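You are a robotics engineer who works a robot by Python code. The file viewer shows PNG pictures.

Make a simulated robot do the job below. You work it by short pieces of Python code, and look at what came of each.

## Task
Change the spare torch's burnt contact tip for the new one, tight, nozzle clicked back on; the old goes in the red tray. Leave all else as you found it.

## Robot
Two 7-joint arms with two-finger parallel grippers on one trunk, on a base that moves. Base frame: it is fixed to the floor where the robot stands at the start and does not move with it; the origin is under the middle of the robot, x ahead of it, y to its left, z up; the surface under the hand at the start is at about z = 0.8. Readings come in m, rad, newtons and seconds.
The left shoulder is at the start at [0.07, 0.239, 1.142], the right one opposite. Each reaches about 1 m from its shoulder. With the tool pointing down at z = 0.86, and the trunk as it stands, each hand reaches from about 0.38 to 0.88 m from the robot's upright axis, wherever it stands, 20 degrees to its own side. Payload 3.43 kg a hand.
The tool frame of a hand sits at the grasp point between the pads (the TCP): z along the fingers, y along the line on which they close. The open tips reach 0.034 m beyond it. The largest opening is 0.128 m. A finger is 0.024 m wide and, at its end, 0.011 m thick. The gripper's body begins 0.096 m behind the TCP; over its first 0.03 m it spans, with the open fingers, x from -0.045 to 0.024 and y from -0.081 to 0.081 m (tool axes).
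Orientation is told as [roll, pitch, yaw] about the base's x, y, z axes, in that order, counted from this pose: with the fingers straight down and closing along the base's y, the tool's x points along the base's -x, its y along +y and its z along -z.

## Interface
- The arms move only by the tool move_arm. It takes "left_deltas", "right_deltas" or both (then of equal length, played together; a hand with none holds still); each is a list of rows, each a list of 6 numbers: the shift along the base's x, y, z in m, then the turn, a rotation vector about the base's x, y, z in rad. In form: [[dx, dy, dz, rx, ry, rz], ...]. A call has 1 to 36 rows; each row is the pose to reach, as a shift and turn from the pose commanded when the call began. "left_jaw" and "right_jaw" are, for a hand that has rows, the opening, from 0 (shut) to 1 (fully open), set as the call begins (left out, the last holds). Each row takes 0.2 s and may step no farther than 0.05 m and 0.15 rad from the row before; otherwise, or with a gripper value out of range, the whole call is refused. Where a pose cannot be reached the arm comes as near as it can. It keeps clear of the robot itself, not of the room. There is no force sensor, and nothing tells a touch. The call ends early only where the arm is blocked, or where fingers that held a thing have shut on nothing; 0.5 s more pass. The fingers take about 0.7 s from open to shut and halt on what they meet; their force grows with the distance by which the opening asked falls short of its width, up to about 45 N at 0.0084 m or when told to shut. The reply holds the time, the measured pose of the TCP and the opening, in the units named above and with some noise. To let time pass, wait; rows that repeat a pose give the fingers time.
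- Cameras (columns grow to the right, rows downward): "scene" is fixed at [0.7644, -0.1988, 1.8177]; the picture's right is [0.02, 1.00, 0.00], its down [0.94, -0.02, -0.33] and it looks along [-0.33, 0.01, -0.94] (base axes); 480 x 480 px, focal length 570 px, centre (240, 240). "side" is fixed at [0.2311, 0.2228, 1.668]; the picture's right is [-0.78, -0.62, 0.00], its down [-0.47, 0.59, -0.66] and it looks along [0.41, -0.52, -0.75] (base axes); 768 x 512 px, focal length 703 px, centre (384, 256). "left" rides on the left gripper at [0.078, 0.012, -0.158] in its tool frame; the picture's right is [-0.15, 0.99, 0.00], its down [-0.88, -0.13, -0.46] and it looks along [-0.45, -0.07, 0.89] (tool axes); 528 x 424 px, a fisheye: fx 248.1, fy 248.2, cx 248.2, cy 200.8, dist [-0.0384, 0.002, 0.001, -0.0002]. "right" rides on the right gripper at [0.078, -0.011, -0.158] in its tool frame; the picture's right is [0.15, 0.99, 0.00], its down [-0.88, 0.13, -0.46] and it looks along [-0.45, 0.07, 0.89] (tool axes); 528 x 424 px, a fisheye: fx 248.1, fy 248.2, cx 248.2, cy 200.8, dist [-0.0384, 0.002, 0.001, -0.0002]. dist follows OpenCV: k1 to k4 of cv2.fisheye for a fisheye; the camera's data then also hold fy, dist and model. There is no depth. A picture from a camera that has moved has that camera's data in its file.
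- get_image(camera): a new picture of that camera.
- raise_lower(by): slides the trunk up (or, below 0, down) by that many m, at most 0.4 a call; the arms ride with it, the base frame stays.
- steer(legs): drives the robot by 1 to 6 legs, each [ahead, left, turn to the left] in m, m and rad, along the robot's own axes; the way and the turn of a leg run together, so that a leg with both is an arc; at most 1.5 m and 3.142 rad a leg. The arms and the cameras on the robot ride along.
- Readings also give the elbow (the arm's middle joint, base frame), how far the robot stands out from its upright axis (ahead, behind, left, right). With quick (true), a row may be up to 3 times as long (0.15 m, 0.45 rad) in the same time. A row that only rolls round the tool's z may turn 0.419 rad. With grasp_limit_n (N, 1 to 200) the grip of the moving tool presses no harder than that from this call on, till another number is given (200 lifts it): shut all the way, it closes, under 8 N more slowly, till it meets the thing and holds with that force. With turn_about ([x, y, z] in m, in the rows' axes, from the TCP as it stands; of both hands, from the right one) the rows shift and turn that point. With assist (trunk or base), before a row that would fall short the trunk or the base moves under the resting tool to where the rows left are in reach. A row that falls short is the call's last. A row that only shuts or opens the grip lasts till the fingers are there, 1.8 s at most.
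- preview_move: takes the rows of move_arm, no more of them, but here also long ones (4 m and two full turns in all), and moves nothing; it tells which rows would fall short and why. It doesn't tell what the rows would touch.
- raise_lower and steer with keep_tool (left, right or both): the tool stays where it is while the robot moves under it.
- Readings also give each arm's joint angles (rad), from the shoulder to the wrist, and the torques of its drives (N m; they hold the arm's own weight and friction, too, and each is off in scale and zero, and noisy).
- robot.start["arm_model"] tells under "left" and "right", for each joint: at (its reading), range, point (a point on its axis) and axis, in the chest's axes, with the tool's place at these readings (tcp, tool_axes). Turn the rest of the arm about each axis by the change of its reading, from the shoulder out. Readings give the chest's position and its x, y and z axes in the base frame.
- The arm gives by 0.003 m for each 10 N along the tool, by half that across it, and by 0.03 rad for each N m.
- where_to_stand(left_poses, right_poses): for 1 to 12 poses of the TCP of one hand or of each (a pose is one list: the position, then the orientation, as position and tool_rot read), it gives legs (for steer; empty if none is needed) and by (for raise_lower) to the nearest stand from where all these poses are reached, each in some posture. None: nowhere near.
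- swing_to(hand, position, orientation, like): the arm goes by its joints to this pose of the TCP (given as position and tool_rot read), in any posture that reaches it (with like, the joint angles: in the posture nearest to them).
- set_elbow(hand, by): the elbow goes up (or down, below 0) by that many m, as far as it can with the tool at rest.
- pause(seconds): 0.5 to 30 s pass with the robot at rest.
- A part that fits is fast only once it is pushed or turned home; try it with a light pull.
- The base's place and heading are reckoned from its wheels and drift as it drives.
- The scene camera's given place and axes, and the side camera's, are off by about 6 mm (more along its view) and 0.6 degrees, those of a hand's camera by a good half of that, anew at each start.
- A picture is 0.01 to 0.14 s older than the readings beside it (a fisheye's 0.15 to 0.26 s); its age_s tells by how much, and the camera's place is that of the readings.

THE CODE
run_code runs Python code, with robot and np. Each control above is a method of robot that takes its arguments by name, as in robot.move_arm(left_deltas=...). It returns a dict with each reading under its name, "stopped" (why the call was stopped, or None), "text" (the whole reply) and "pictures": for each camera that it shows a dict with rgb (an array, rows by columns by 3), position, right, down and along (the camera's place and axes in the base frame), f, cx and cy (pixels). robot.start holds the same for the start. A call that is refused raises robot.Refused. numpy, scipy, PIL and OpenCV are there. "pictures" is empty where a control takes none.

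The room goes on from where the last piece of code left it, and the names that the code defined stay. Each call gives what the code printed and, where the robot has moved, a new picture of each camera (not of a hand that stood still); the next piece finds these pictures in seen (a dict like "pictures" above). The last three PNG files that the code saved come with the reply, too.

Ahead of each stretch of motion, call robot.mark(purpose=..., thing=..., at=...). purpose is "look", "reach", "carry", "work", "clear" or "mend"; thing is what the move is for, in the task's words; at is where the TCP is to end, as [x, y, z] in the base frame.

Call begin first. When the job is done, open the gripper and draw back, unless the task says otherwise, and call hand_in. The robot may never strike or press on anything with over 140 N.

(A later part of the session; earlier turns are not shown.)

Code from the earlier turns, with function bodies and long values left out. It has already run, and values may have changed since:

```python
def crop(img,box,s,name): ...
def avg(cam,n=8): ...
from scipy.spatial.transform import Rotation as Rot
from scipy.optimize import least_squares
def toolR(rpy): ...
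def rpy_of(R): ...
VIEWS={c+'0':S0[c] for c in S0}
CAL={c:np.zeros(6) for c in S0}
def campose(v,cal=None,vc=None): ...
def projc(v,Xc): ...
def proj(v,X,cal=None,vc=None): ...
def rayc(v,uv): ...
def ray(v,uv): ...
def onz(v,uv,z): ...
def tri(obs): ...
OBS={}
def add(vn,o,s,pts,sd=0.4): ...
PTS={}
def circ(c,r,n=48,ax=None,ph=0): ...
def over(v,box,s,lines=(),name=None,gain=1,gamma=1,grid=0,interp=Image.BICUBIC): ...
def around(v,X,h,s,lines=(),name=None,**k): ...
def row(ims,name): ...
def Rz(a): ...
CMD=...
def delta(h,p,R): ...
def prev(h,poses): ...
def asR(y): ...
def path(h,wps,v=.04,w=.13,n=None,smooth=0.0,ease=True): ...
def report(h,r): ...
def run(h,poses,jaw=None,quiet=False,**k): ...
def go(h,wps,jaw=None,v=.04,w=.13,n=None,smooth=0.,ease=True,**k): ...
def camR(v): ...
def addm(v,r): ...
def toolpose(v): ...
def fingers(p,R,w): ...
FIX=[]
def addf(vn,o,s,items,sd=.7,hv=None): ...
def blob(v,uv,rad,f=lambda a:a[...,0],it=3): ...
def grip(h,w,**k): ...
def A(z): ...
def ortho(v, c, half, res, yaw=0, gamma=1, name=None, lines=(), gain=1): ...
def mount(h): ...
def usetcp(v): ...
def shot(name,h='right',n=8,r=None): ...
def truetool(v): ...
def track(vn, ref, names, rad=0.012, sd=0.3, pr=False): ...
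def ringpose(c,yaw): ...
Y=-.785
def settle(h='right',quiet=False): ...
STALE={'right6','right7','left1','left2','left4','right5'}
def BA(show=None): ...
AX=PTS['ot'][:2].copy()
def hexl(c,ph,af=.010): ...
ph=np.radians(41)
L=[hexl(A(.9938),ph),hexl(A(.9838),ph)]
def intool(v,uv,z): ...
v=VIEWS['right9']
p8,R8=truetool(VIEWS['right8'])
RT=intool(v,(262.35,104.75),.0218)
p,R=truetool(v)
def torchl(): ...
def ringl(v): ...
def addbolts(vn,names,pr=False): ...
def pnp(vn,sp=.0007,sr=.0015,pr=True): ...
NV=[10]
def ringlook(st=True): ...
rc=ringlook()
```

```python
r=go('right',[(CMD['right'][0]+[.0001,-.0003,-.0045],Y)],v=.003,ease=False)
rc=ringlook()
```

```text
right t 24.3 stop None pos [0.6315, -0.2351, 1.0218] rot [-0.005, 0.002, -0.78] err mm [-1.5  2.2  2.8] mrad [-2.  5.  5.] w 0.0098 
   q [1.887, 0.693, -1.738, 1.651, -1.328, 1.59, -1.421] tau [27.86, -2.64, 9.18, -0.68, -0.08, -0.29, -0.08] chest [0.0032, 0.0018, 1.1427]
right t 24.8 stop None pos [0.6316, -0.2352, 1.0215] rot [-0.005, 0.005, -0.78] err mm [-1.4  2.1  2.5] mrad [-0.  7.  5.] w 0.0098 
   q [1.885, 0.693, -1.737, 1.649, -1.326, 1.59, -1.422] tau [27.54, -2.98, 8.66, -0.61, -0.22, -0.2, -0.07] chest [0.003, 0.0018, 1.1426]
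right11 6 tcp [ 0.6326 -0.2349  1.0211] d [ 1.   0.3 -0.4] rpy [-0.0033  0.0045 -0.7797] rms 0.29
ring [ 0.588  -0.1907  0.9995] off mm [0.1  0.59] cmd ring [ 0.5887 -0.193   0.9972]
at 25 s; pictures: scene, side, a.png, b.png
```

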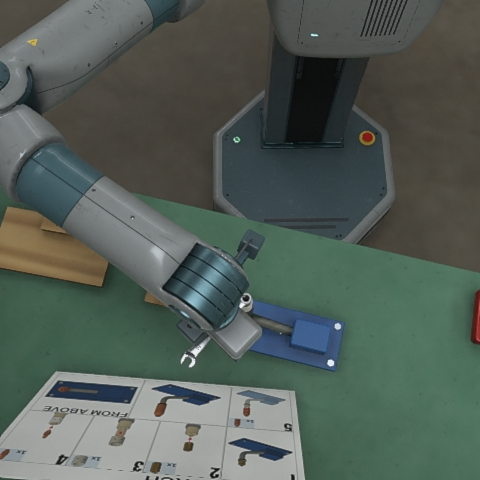

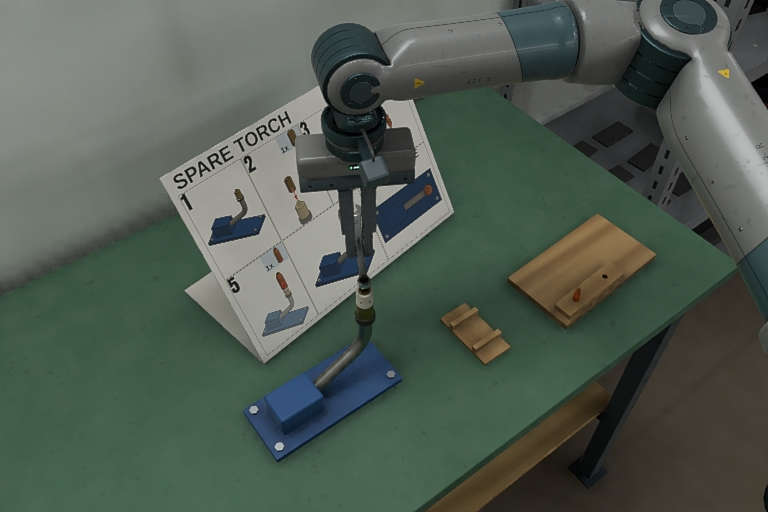

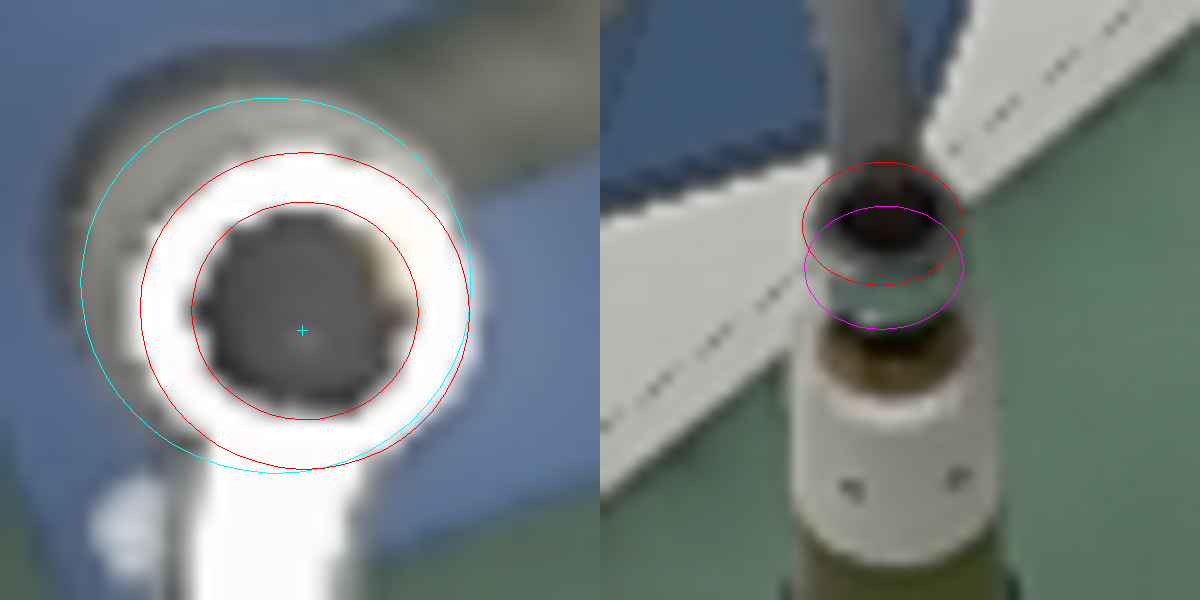

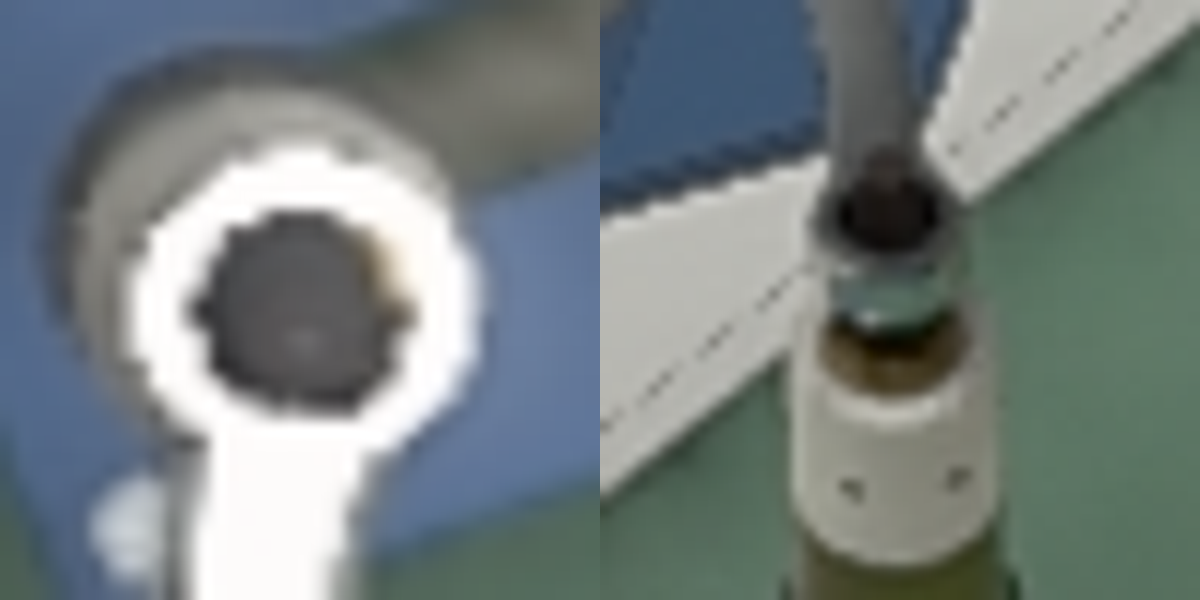

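```python
def cyaw(h='right'): return float(rpy_of(CMD[h][1])[2])
def arc(da,dz=0.,w=.05,shift=(0,0),quiet=True,n=None):
    p,R=CMD['right'];c=p+R@RT;n=n or max(1,int(np.ceil(abs(da)/w-1e-9)));out=[]
    for i in range(1,n+1):
        Q=Rz(da*i/n)@R;out.append((c+np.array([shift[0],shift[1],dz])*i/n-Q@RT,Q))
    r=run('right',out,quiet=quiet);return brief(r)
def brief(r):
    p,R=CMD['right'];Rm=toolR(r['right_tool_rot']);e=np.array(r['right_position'])+Rm@RT-(p+R@RT);er=Rot.from_matrix(Rm@R.T).as_rotvec()
    et=R.T@(np.array(r['right_position'])-p)
    print('yaw %.3f'%cyaw(),'ring err',np.round(e*1e3,1),'tcp err(tool)',np.round(et*1e3,1),'mrad',np.round(er*1e3),'w',r['right_gripper_width'],'tau',r['right_joint torques']);return e,er,r
robot.mark(purpose='work',thing='burnt contact tip',at=ringpose(A(.992),Y+.3)[0].tolist())
for i in range(8):
    e,er,r=arc(.07,w=.035)
    if e[2]<.0010 or er[2]<-.015 or r['stopped']: break
rc=ringlook()
```

```text
yaw -0.715 ring err [-1.1  2.6  2.4] tcp err(tool) [ 2.3  1.3 -1.8] mrad [ 3. 11. -1.] w 0.0098 tau [27.97, -3.27, 9.06, -0.66, -0.41, -0.54, -0.04]
yaw -0.645 ring err [-1.   1.5  2.6] tcp err(tool) [ 1.6  0.4 -2.3] mrad [ 2.  5. -5.] w 0.0098 tau [28.86, -3.04, 8.54, -0.62, -0.09, -0.31, -0.08]
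yaw -0.575 ring err [-2.5  2.1  1.3] tcp err(tool) [ 3.1  0.4 -0.9] mrad [3. 6. 0.] w 0.0098 tau [29.49, -2.17, 9.08, -0.73, -0.55, -0.32, -0.12]
yaw -0.505 ring err [-1.4  3.   2.7] tcp err(tool) [ 2.6  1.8 -2.6] mrad [ 0.  1. -2.] w 0.0098 tau [28.88, -2.85, 9.27, -0.68, -0.46, -0.39, -0.09]
yaw -0.435 ring err [-1.   3.   2.9] tcp err(tool) [ 2.   2.1 -2.5] mrad [ 3.  6. -2.] w 0.0098 tau [28.97, -2.74, 9.2, -0.45, -0.38, -0.66, -0.03]
yaw -0.365 ring err [-1.2  2.1  1.4] tcp err(tool) [ 1.8  1.3 -1.1] mrad [ 3.  3. -3.] w 0.0099 tau [28.25, -3.16, 8.98, -0.12, -0.19, -0.43, -0.09]
yaw -0.295 ring err [-0.9  2.6  2. ] tcp err(tool) [ 1.5  1.9 -1.7] mrad [ 1.  5. -4.] w 0.0097 tau [29.37, -2.81, 9.11, -0.38, -0.2, -0.27, -0.11]
yaw -0.225 ring err [-1.4  2.7  0.2] tcp err(tool) [ 2.   2.2 -0.3] mrad [-5.  0. -4.] w 0.0097 tau [30.91, -2.23, 10.27, -0.44, 0.02, -0.17, -0.1]
right t 31.9 stop None pos [0.6482, -0.2045, 1.0194] rot [-0.003, -0.003, -0.227] err mm [-1.6  2.6  0.4] mrad [-4. -2. -2.] w 0.0097 
   q [1.854, 0.621, -1.702, 1.59, -1.347, 1.599, -1.957] tau [31.9, -2.34, 10.04, -0.36, 0.15, -0.03, -0.02] chest [0.0036, 0.0019, 1.1426]
right12 6 tcp [ 0.6489 -0.2051  1.0195] d [ 0.7 -0.6  0.1] rpy [-0.0035 -0.0037 -0.227 ] rms 0.44
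ring [ 0.5879 -0.191   0.9974] off mm [0.01 0.32] cmd ring [ 0.5887 -0.193   0.9972]
at 32 s; pictures: scene, right, side, a.png, b.png
```

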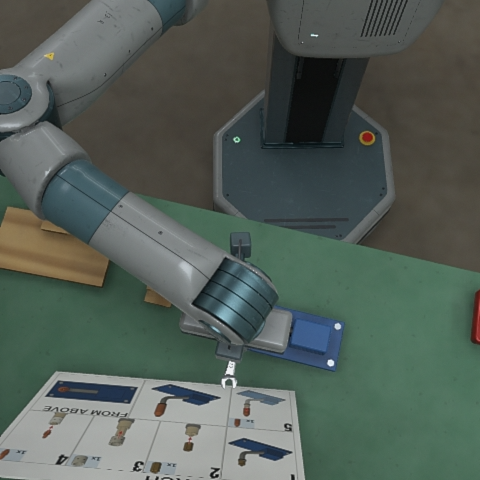

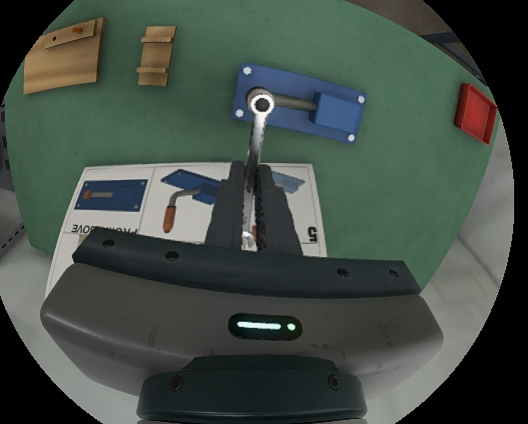

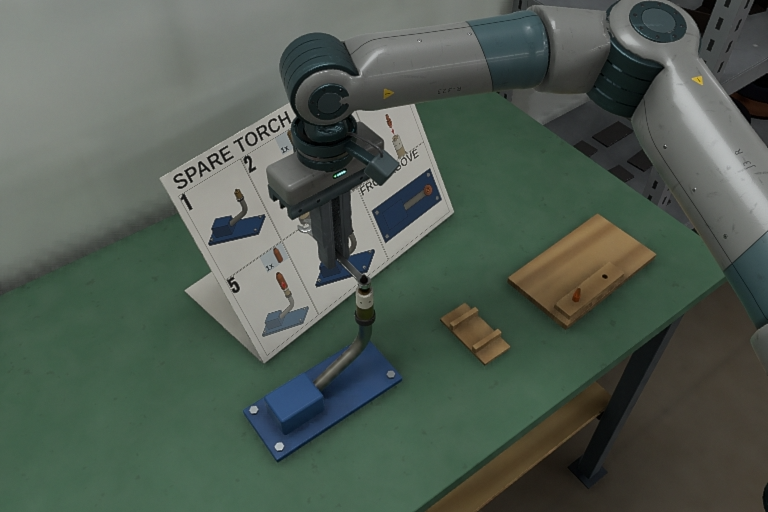

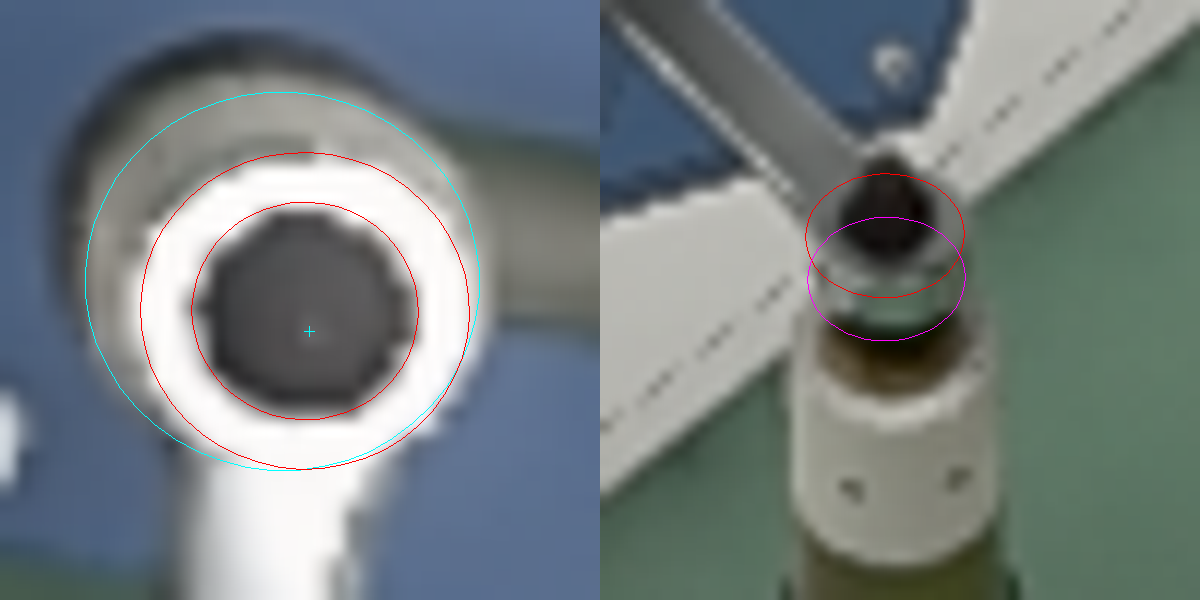

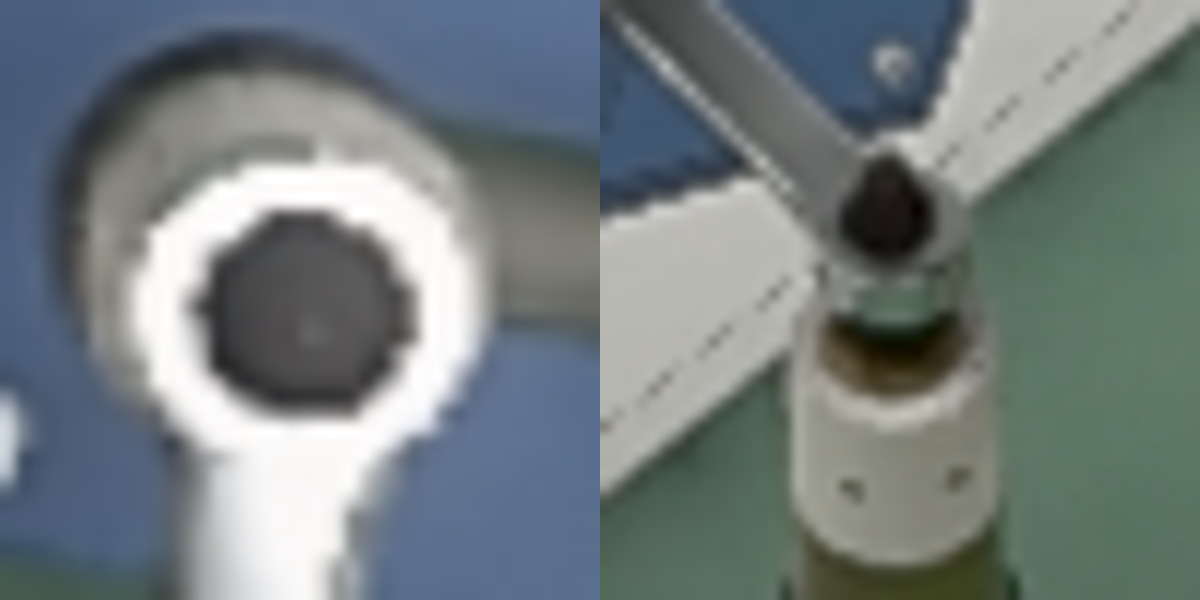

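```python
row([over(VIEWS['right%d'%k],(235,210,262,255),12,gamma=1) for k in(8,10,11,12)],'a.png')
row([over(VIEWS['side%d'%k],(350,268,380,300),14,gamma=.6) for k in(10,11,12)],'b.png')
row([over(VIEWS['side%d'%k],(300,205,390,300),7,gamma=.6) for k in(11,12)],'c.png')
```

```text
at 32 s; pictures: a.png, b.png, c.png
```

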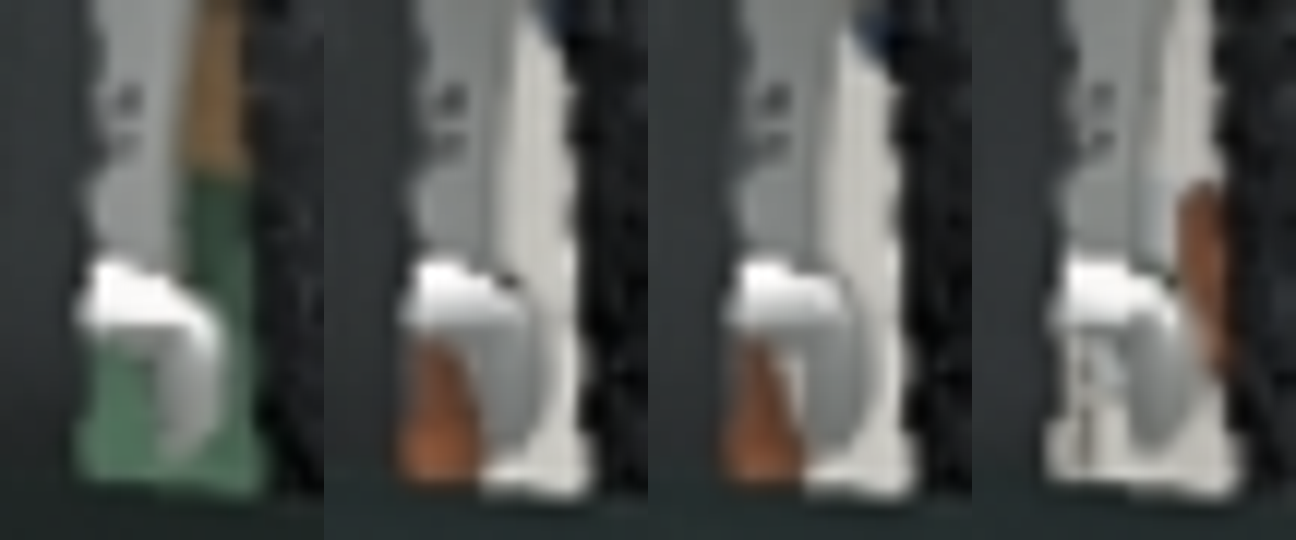

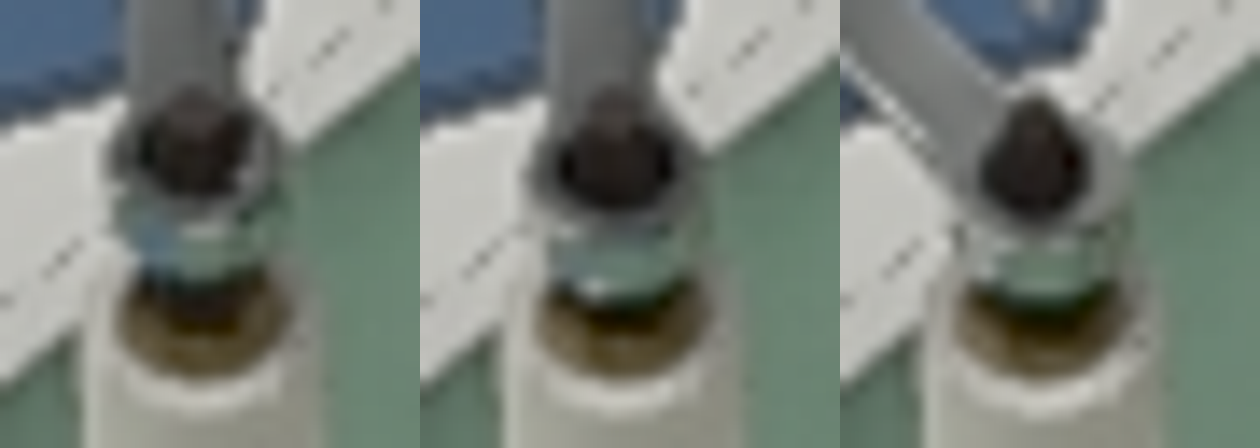

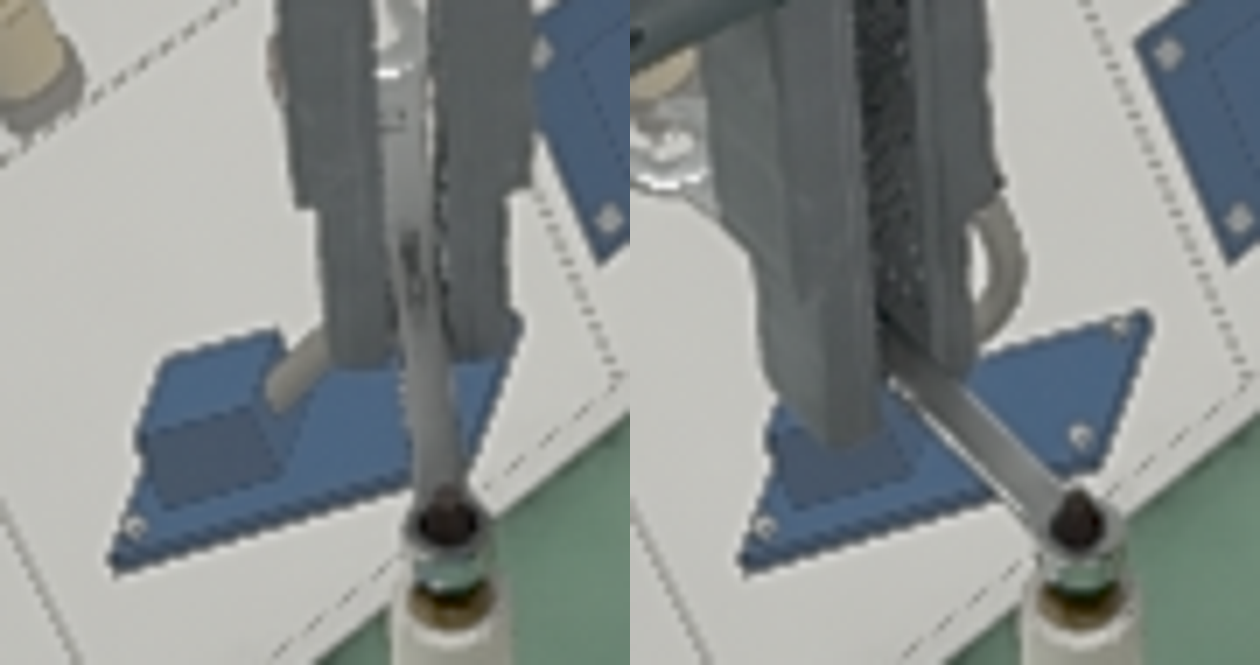

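```python
e,er,r=arc(0,-.003,n=2)
rc=ringlook()
```

```text
yaw -0.225 ring err [-1.5  2.6  3.1] tcp err(tool) [ 2.   2.2 -3. ] mrad [-3.  2. -2.] w 0.0097 tau [28.41, -2.27, 9.19, 0.15, 0.52, 0.26, -0.1]
right t 33.0 stop None pos [0.6487, -0.2052, 1.019] rot [-0.001, 0.003, -0.228] err mm [-1.1  1.9  3. ] mrad [-0.  3. -3.] w 0.0096 
   q [1.85, 0.621, -1.702, 1.588, -1.346, 1.599, -1.96] tau [28.27, -2.39, 8.84, 0.2, 0.42, 0.08, -0.08] chest [0.0036, 0.0019, 1.1427]
right13 6 tcp [ 0.6492 -0.2056  1.0186] d [ 0.5 -0.4 -0.4] rpy [-0.0015  0.0023 -0.2275] rms 0.44
ring [ 0.5881 -0.1913  0.997 ] off mm [ 0.25 -0.05] cmd ring [ 0.5887 -0.193   0.9942]
at 33 s; pictures: scene, side, a.png, b.png
```

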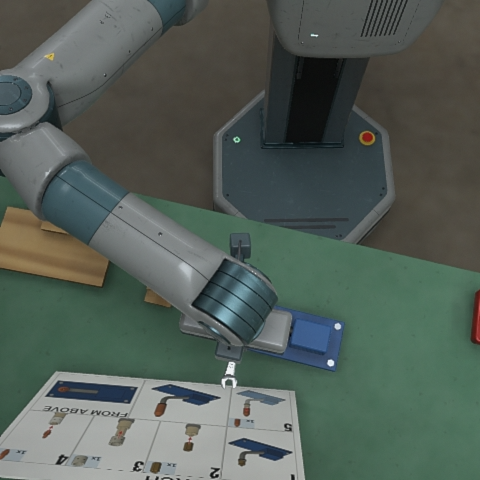

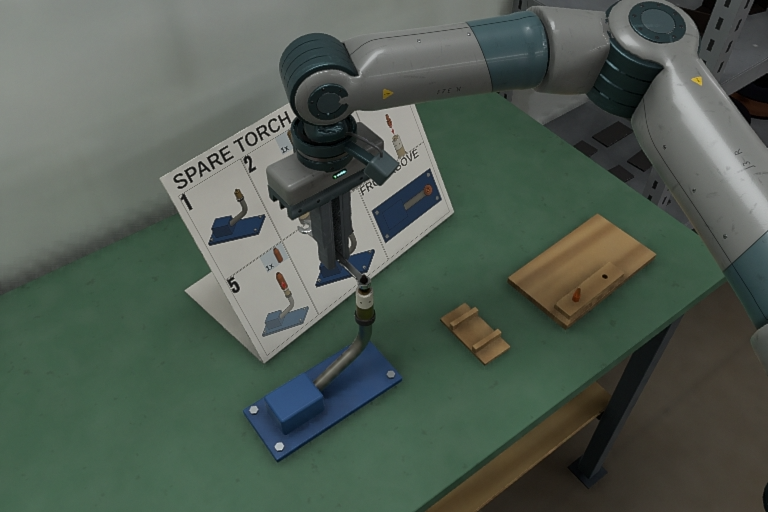

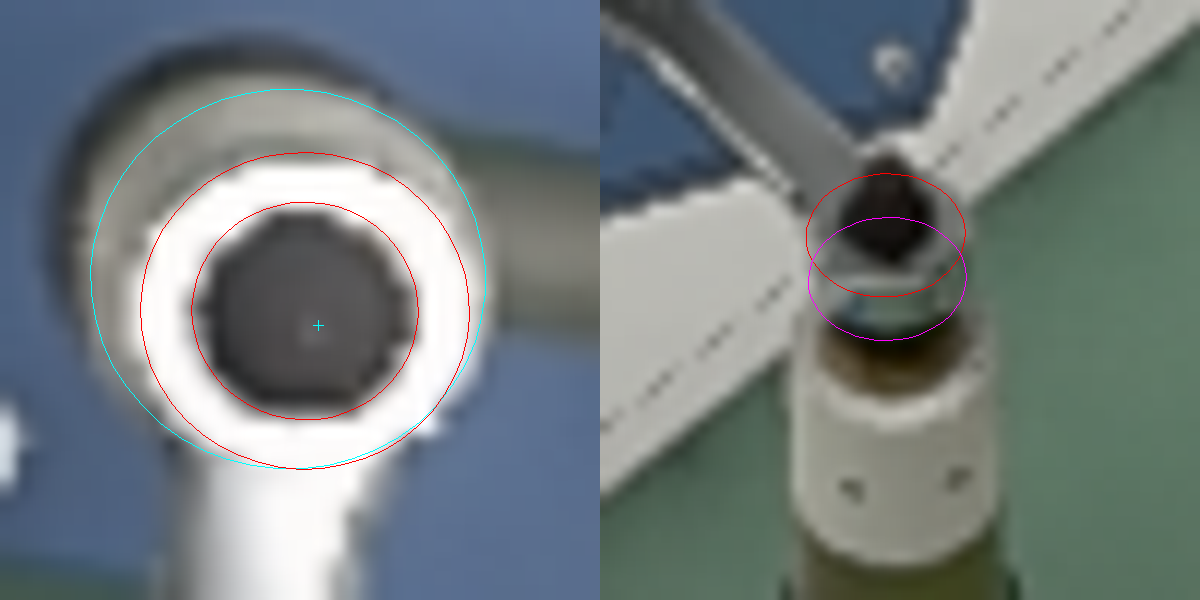

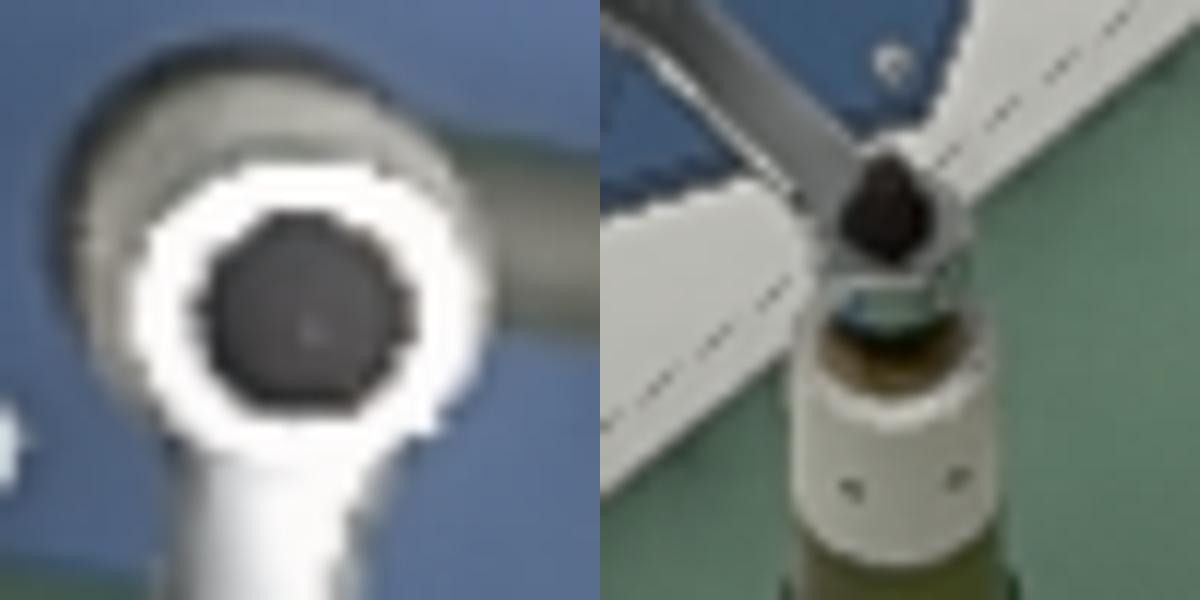

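```python
ims=[ortho(VIEWS['right%d'%k],A(.993),.008,.00004,0,.8,lines=[A(.993),circ(A(.993),.005)]) for k in(9,10,11)]
row(ims,'a.png')
ims=[ortho(VIEWS['right%d'%k],A(.993),.008,.00004,0,2.2,gain=3.6,lines=[A(.993)]) for k in(9,10,11)]
row(ims,'b.png')
ims=[ortho(VIEWS['right%d'%k],A(.993),.008,.00004,0,2.2,gain=3.6,lines=[A(.993)]) for k in(12,13)]+[ortho(VIEWS['scene5'],A(.993),.008,.00004,0,1,gain=2.)]
row(ims,'c.png')
```

```text
at 33 s; pictures: a.png, b.png, c.png
```

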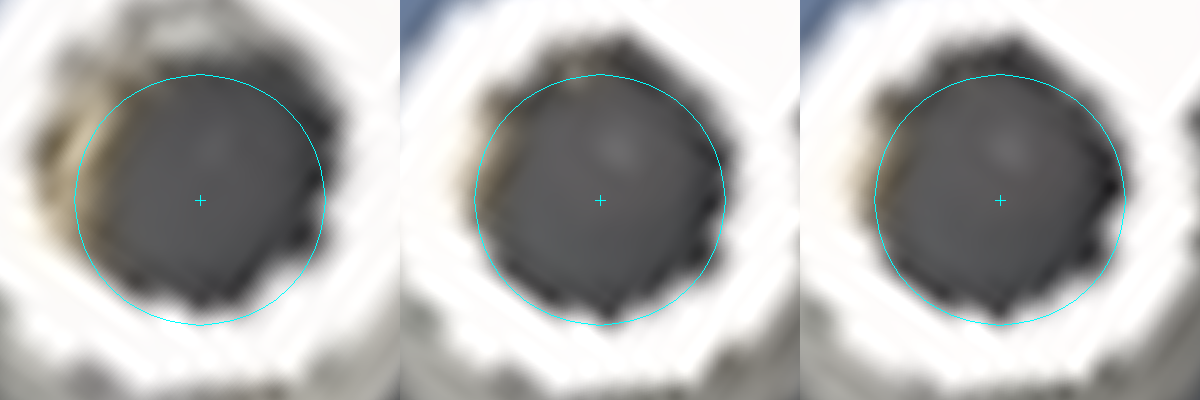

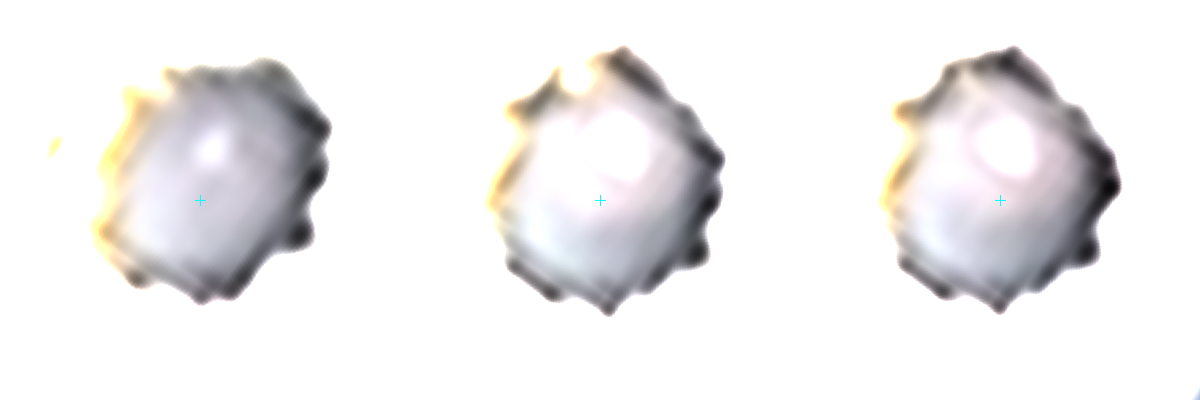

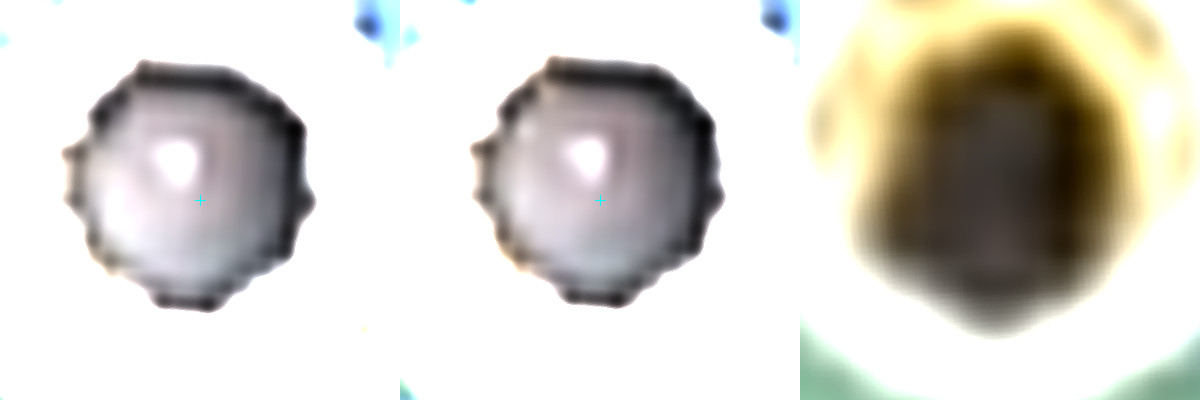

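```python
e,er,r=arc(-.04,0,n=2)
rc=ringlook()
```

```text
yaw -0.265 ring err [-1.   1.9  1.1] tcp err(tool) [ 1.3  1.8 -0.7] mrad [1. 7. 3.] w 0.0096 tau [29.31, -2.96, 9.27, -0.09, 0.14, -0.4, -0.03]
right t 34.5 stop None pos [0.6484, -0.2075, 1.0166] rot [-0.001, 0.008, -0.264] err mm [-0.8  2.   0.6] mrad [1. 8. 1.] w 0.0096 
   q [1.848, 0.623, -1.703, 1.581, -1.34, 1.602, -1.93] tau [30.11, -2.56, 9.48, -0.31, 0.09, -0.36, 0.05] chest [0.0032, 0.0018, 1.1427]
right14 6 tcp [ 0.6488 -0.2076  1.0175] d [ 0.4 -0.1  0.9] rpy [-0.0022  0.0082 -0.2637] rms 0.49
ring [ 0.5881 -0.1911  0.9962] off mm [0.22 0.14] cmd ring [ 0.5887 -0.193   0.9942]
at 35 s; pictures: scene, side, a.png, b.png
```

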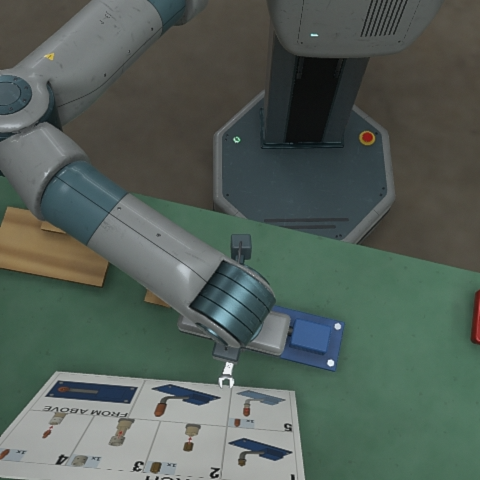

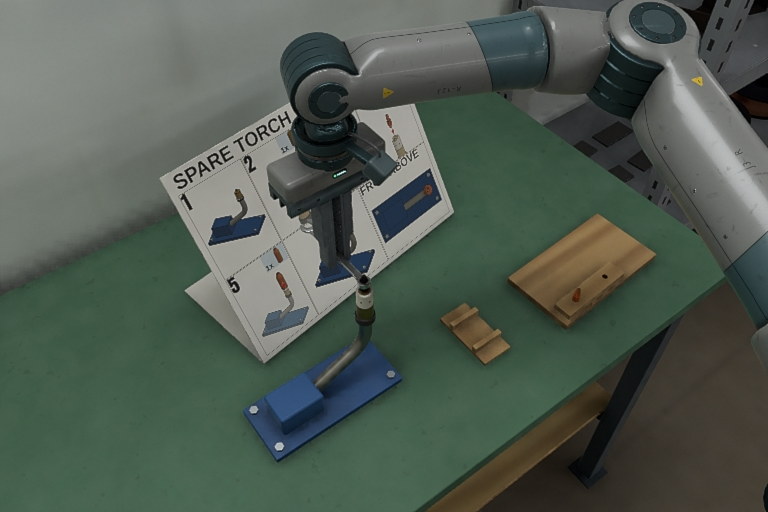

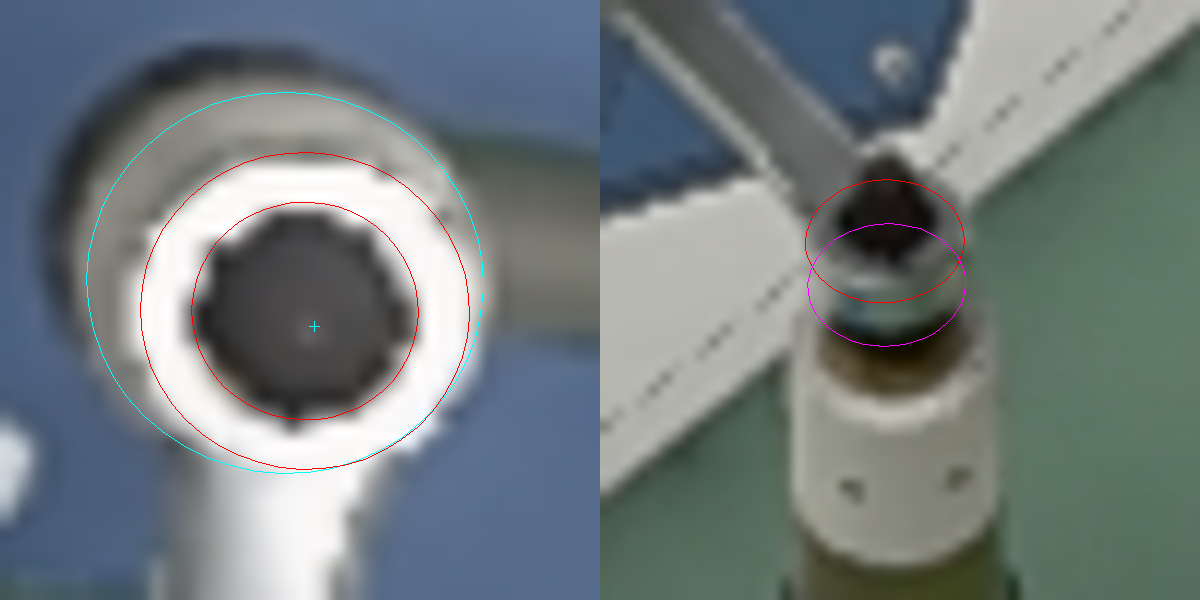

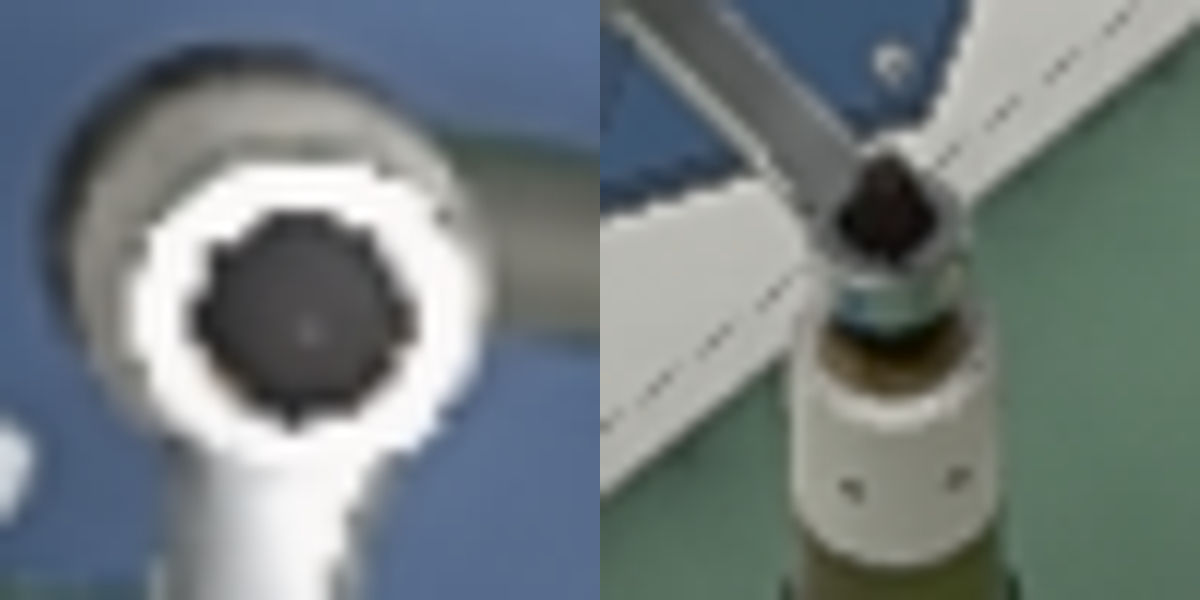

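```python
row([over(VIEWS['right%d'%k],(235,175,262,255),11,gamma=1) for k in(10,12,13,14)],'a.png')
row([over(VIEWS['side%d'%k],(352,268,378,300),12,gamma=.6) for k in(5,11,12,13,14)],'b.png')
v=VIEWS['right14'];p,R=truetool(v)
L=[p+np.array([[x,s*.005,.0235] for x in(.055,-.05)])@R.T for s in(-1,1)]
over(VIEWS['side14'],(290,205,390,305),10,L+fingers(p,R,.0098),name='c.png',gamma=.6)
```

```text
at 35 s; pictures: a.png, b.png, c.png
```

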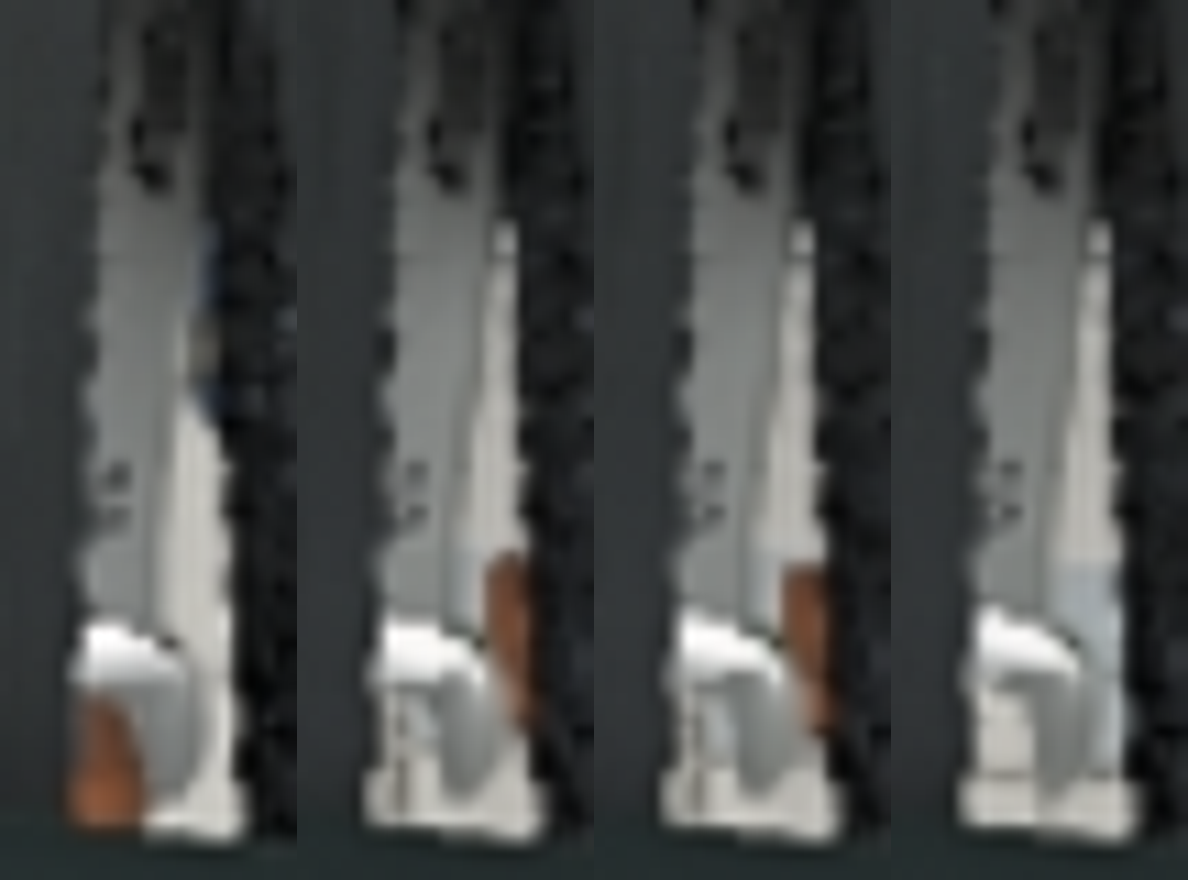

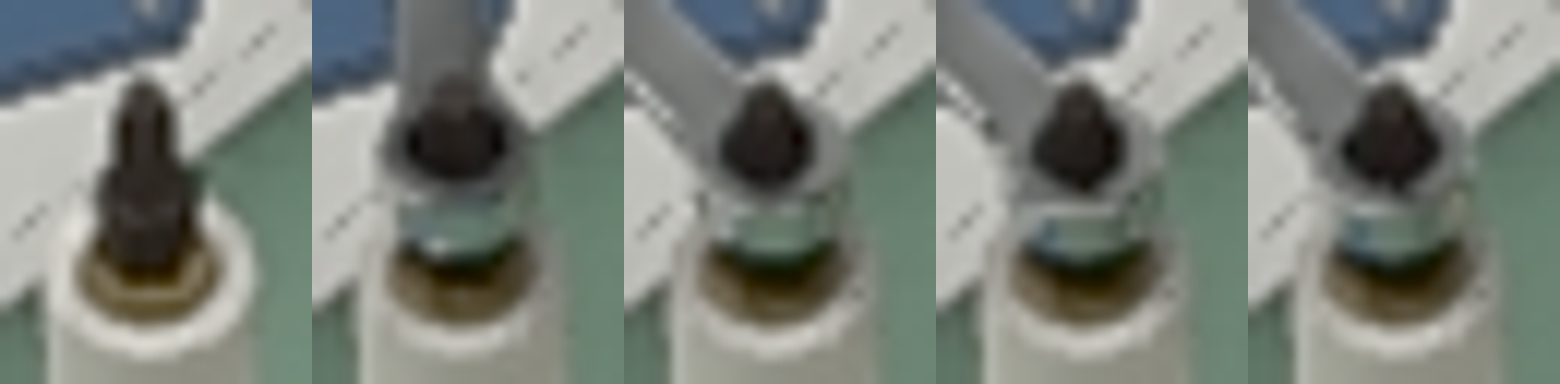

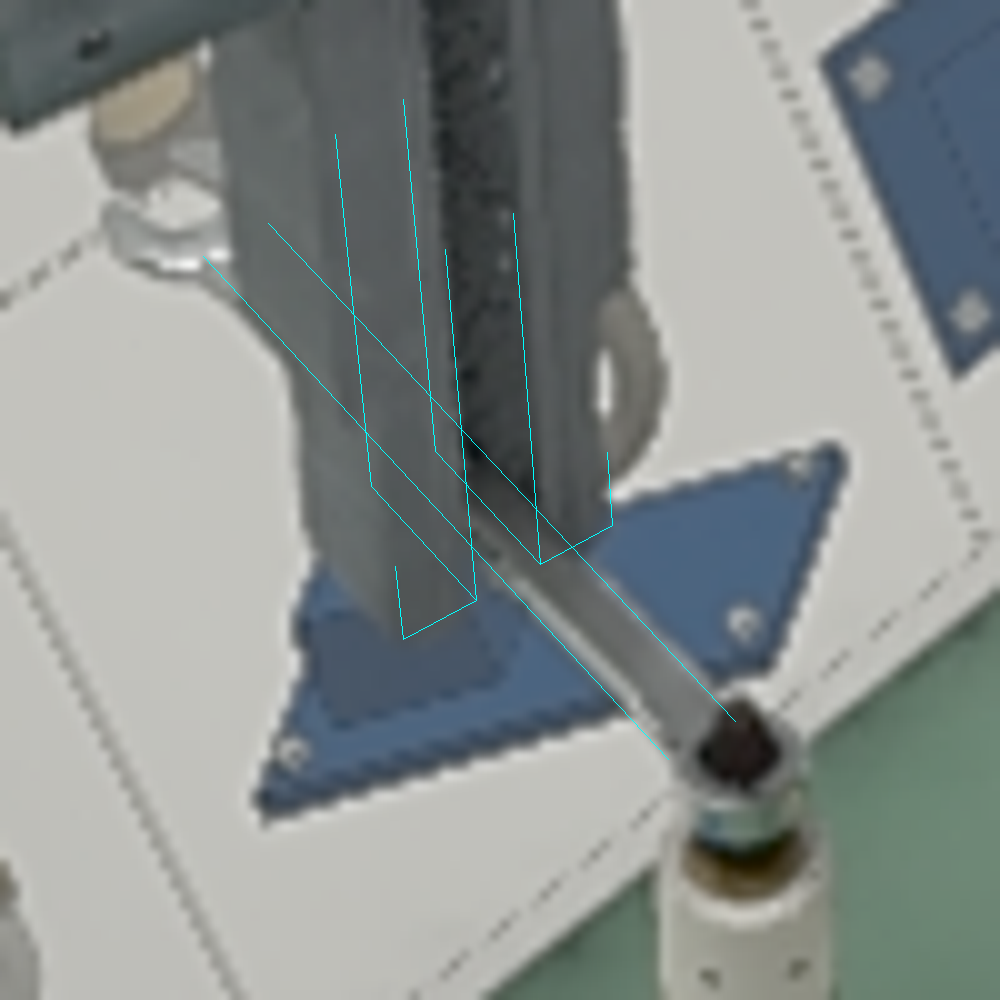

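```python
def cen(v,box):
    a=v['rgbf'][box[1]:box[3],box[0]:box[2]].mean(2);bg=np.percentile(a,75,axis=0,keepdims=True);w=np.clip(bg-a-4,0,None)
    yy,xx=np.mgrid[box[1]:box[3],box[0]:box[2]]+.5;return np.round([(w*xx).sum()/w.sum(),(w*yy).sum()/w.sum()],2)
for k in range(8,15):
    v=VIEWS['right%d'%k];print(k,cen(v,(244,214,248,226)),cen(v,(246,189,252,197)))
for k in (5,10,11,12,13,14):
    a=VIEWS['side%d'%k]['rgbf'][278:296,362:367].mean(1);print(k,np.round(a[:,1]).astype(int))
```

```text
8 [245.43 220.06] [248.95 190.81]
9 [245.46 219.99] [248.85 190.85]
10 [245.46 220.05] [248.83 190.84]
11 [245.47 220.04] [248.86 190.86]
12 [245.57 220.19] [248.97 190.85]
13 [245.54 220.24] [248.95 190.85]
14 [245.65 219.99] [248.9  190.87]
5 [ 19  18  18  13  12  12  12  18  16  10   9   8   6  21  64  39  50 137]
10 [  7   7   9   9  35  51  82  67  69  43  12   7   7  10  31  31  41 111]
11 [  8   8   7   6   8  32  40  53  69  72  74  22   4   8  29  32  42 115]
12 [  9   7   7   6   8  25  46  76  69  71  72  23   6   6  17  35  44 117]
13 [  9   7   7   6   7  23  50  97  63  62  67  27   5   6  18  35  44 117]
14 [  9   7   7   5   8  26  46  77  64  65  67  27   6   6  18  35  45 121]
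at 35 s; pictures: none, as the robot has not moved
```

```python
def prof(k):
    a=VIEWS['side%d'%k]['rgbf'][278:298,362:367].mean(1);print(k,np.round(a[:,1]).astype(int))
p,R=CMD['right'];N=12;rows=[]
for i in range(1,N+1):
    t=i/N;rad=.0007*np.sin(np.pi*t)**.6 if i<N else 0;a=2*np.pi*2*t
    rows.append((p+[rad*np.cos(a),rad*np.sin(a),-.002*min(1,3*t)],R))
brief(run('right',rows,quiet=True))
rc=ringlook();prof(14);prof(15)
```

```text
yaw -0.265 ring err [-1.3  1.4 -0.1] tcp err(tool) [1.5 1.  0.4] mrad [-1.  4. -1.] w 0.0096 tau [31.06, -2.54, 10.31, -0.85, 0.03, -0.14, -0.07]
right t 37.5 stop None pos [0.648, -0.2081, 1.0136] rot [-0.002, 0.004, -0.266] err mm [-1.2  1.4 -0.4] mrad [-1.  4. -1.] w 0.0096 
   q [1.845, 0.625, -1.703, 1.59, -1.349, 1.595, -1.925] tau [31.13, -2.71, 10.15, -0.88, -0.07, -0.3, -0.06] chest [0.0034, 0.0019, 1.1427]
right15 6 tcp [ 0.6487 -0.2078  1.0142] d [0.7 0.3 0.6] rpy [-0.002   0.0037 -0.2652] rms 0.34
ring [ 0.5881 -0.1913  0.9926] off mm [0.24 0.  ] cmd ring [ 0.5887 -0.193   0.9922]
14 [  9   7   7   5   8  26  46  77  64  65  67  27   6   6  18  35  45 121 169 135]
15 [ 13  10  10   9   8   7  20  49  88  68  68  71  32   7  21  39  45 115 164 133]
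at 38 s; pictures: scene, right, side, a.png, b.png
```

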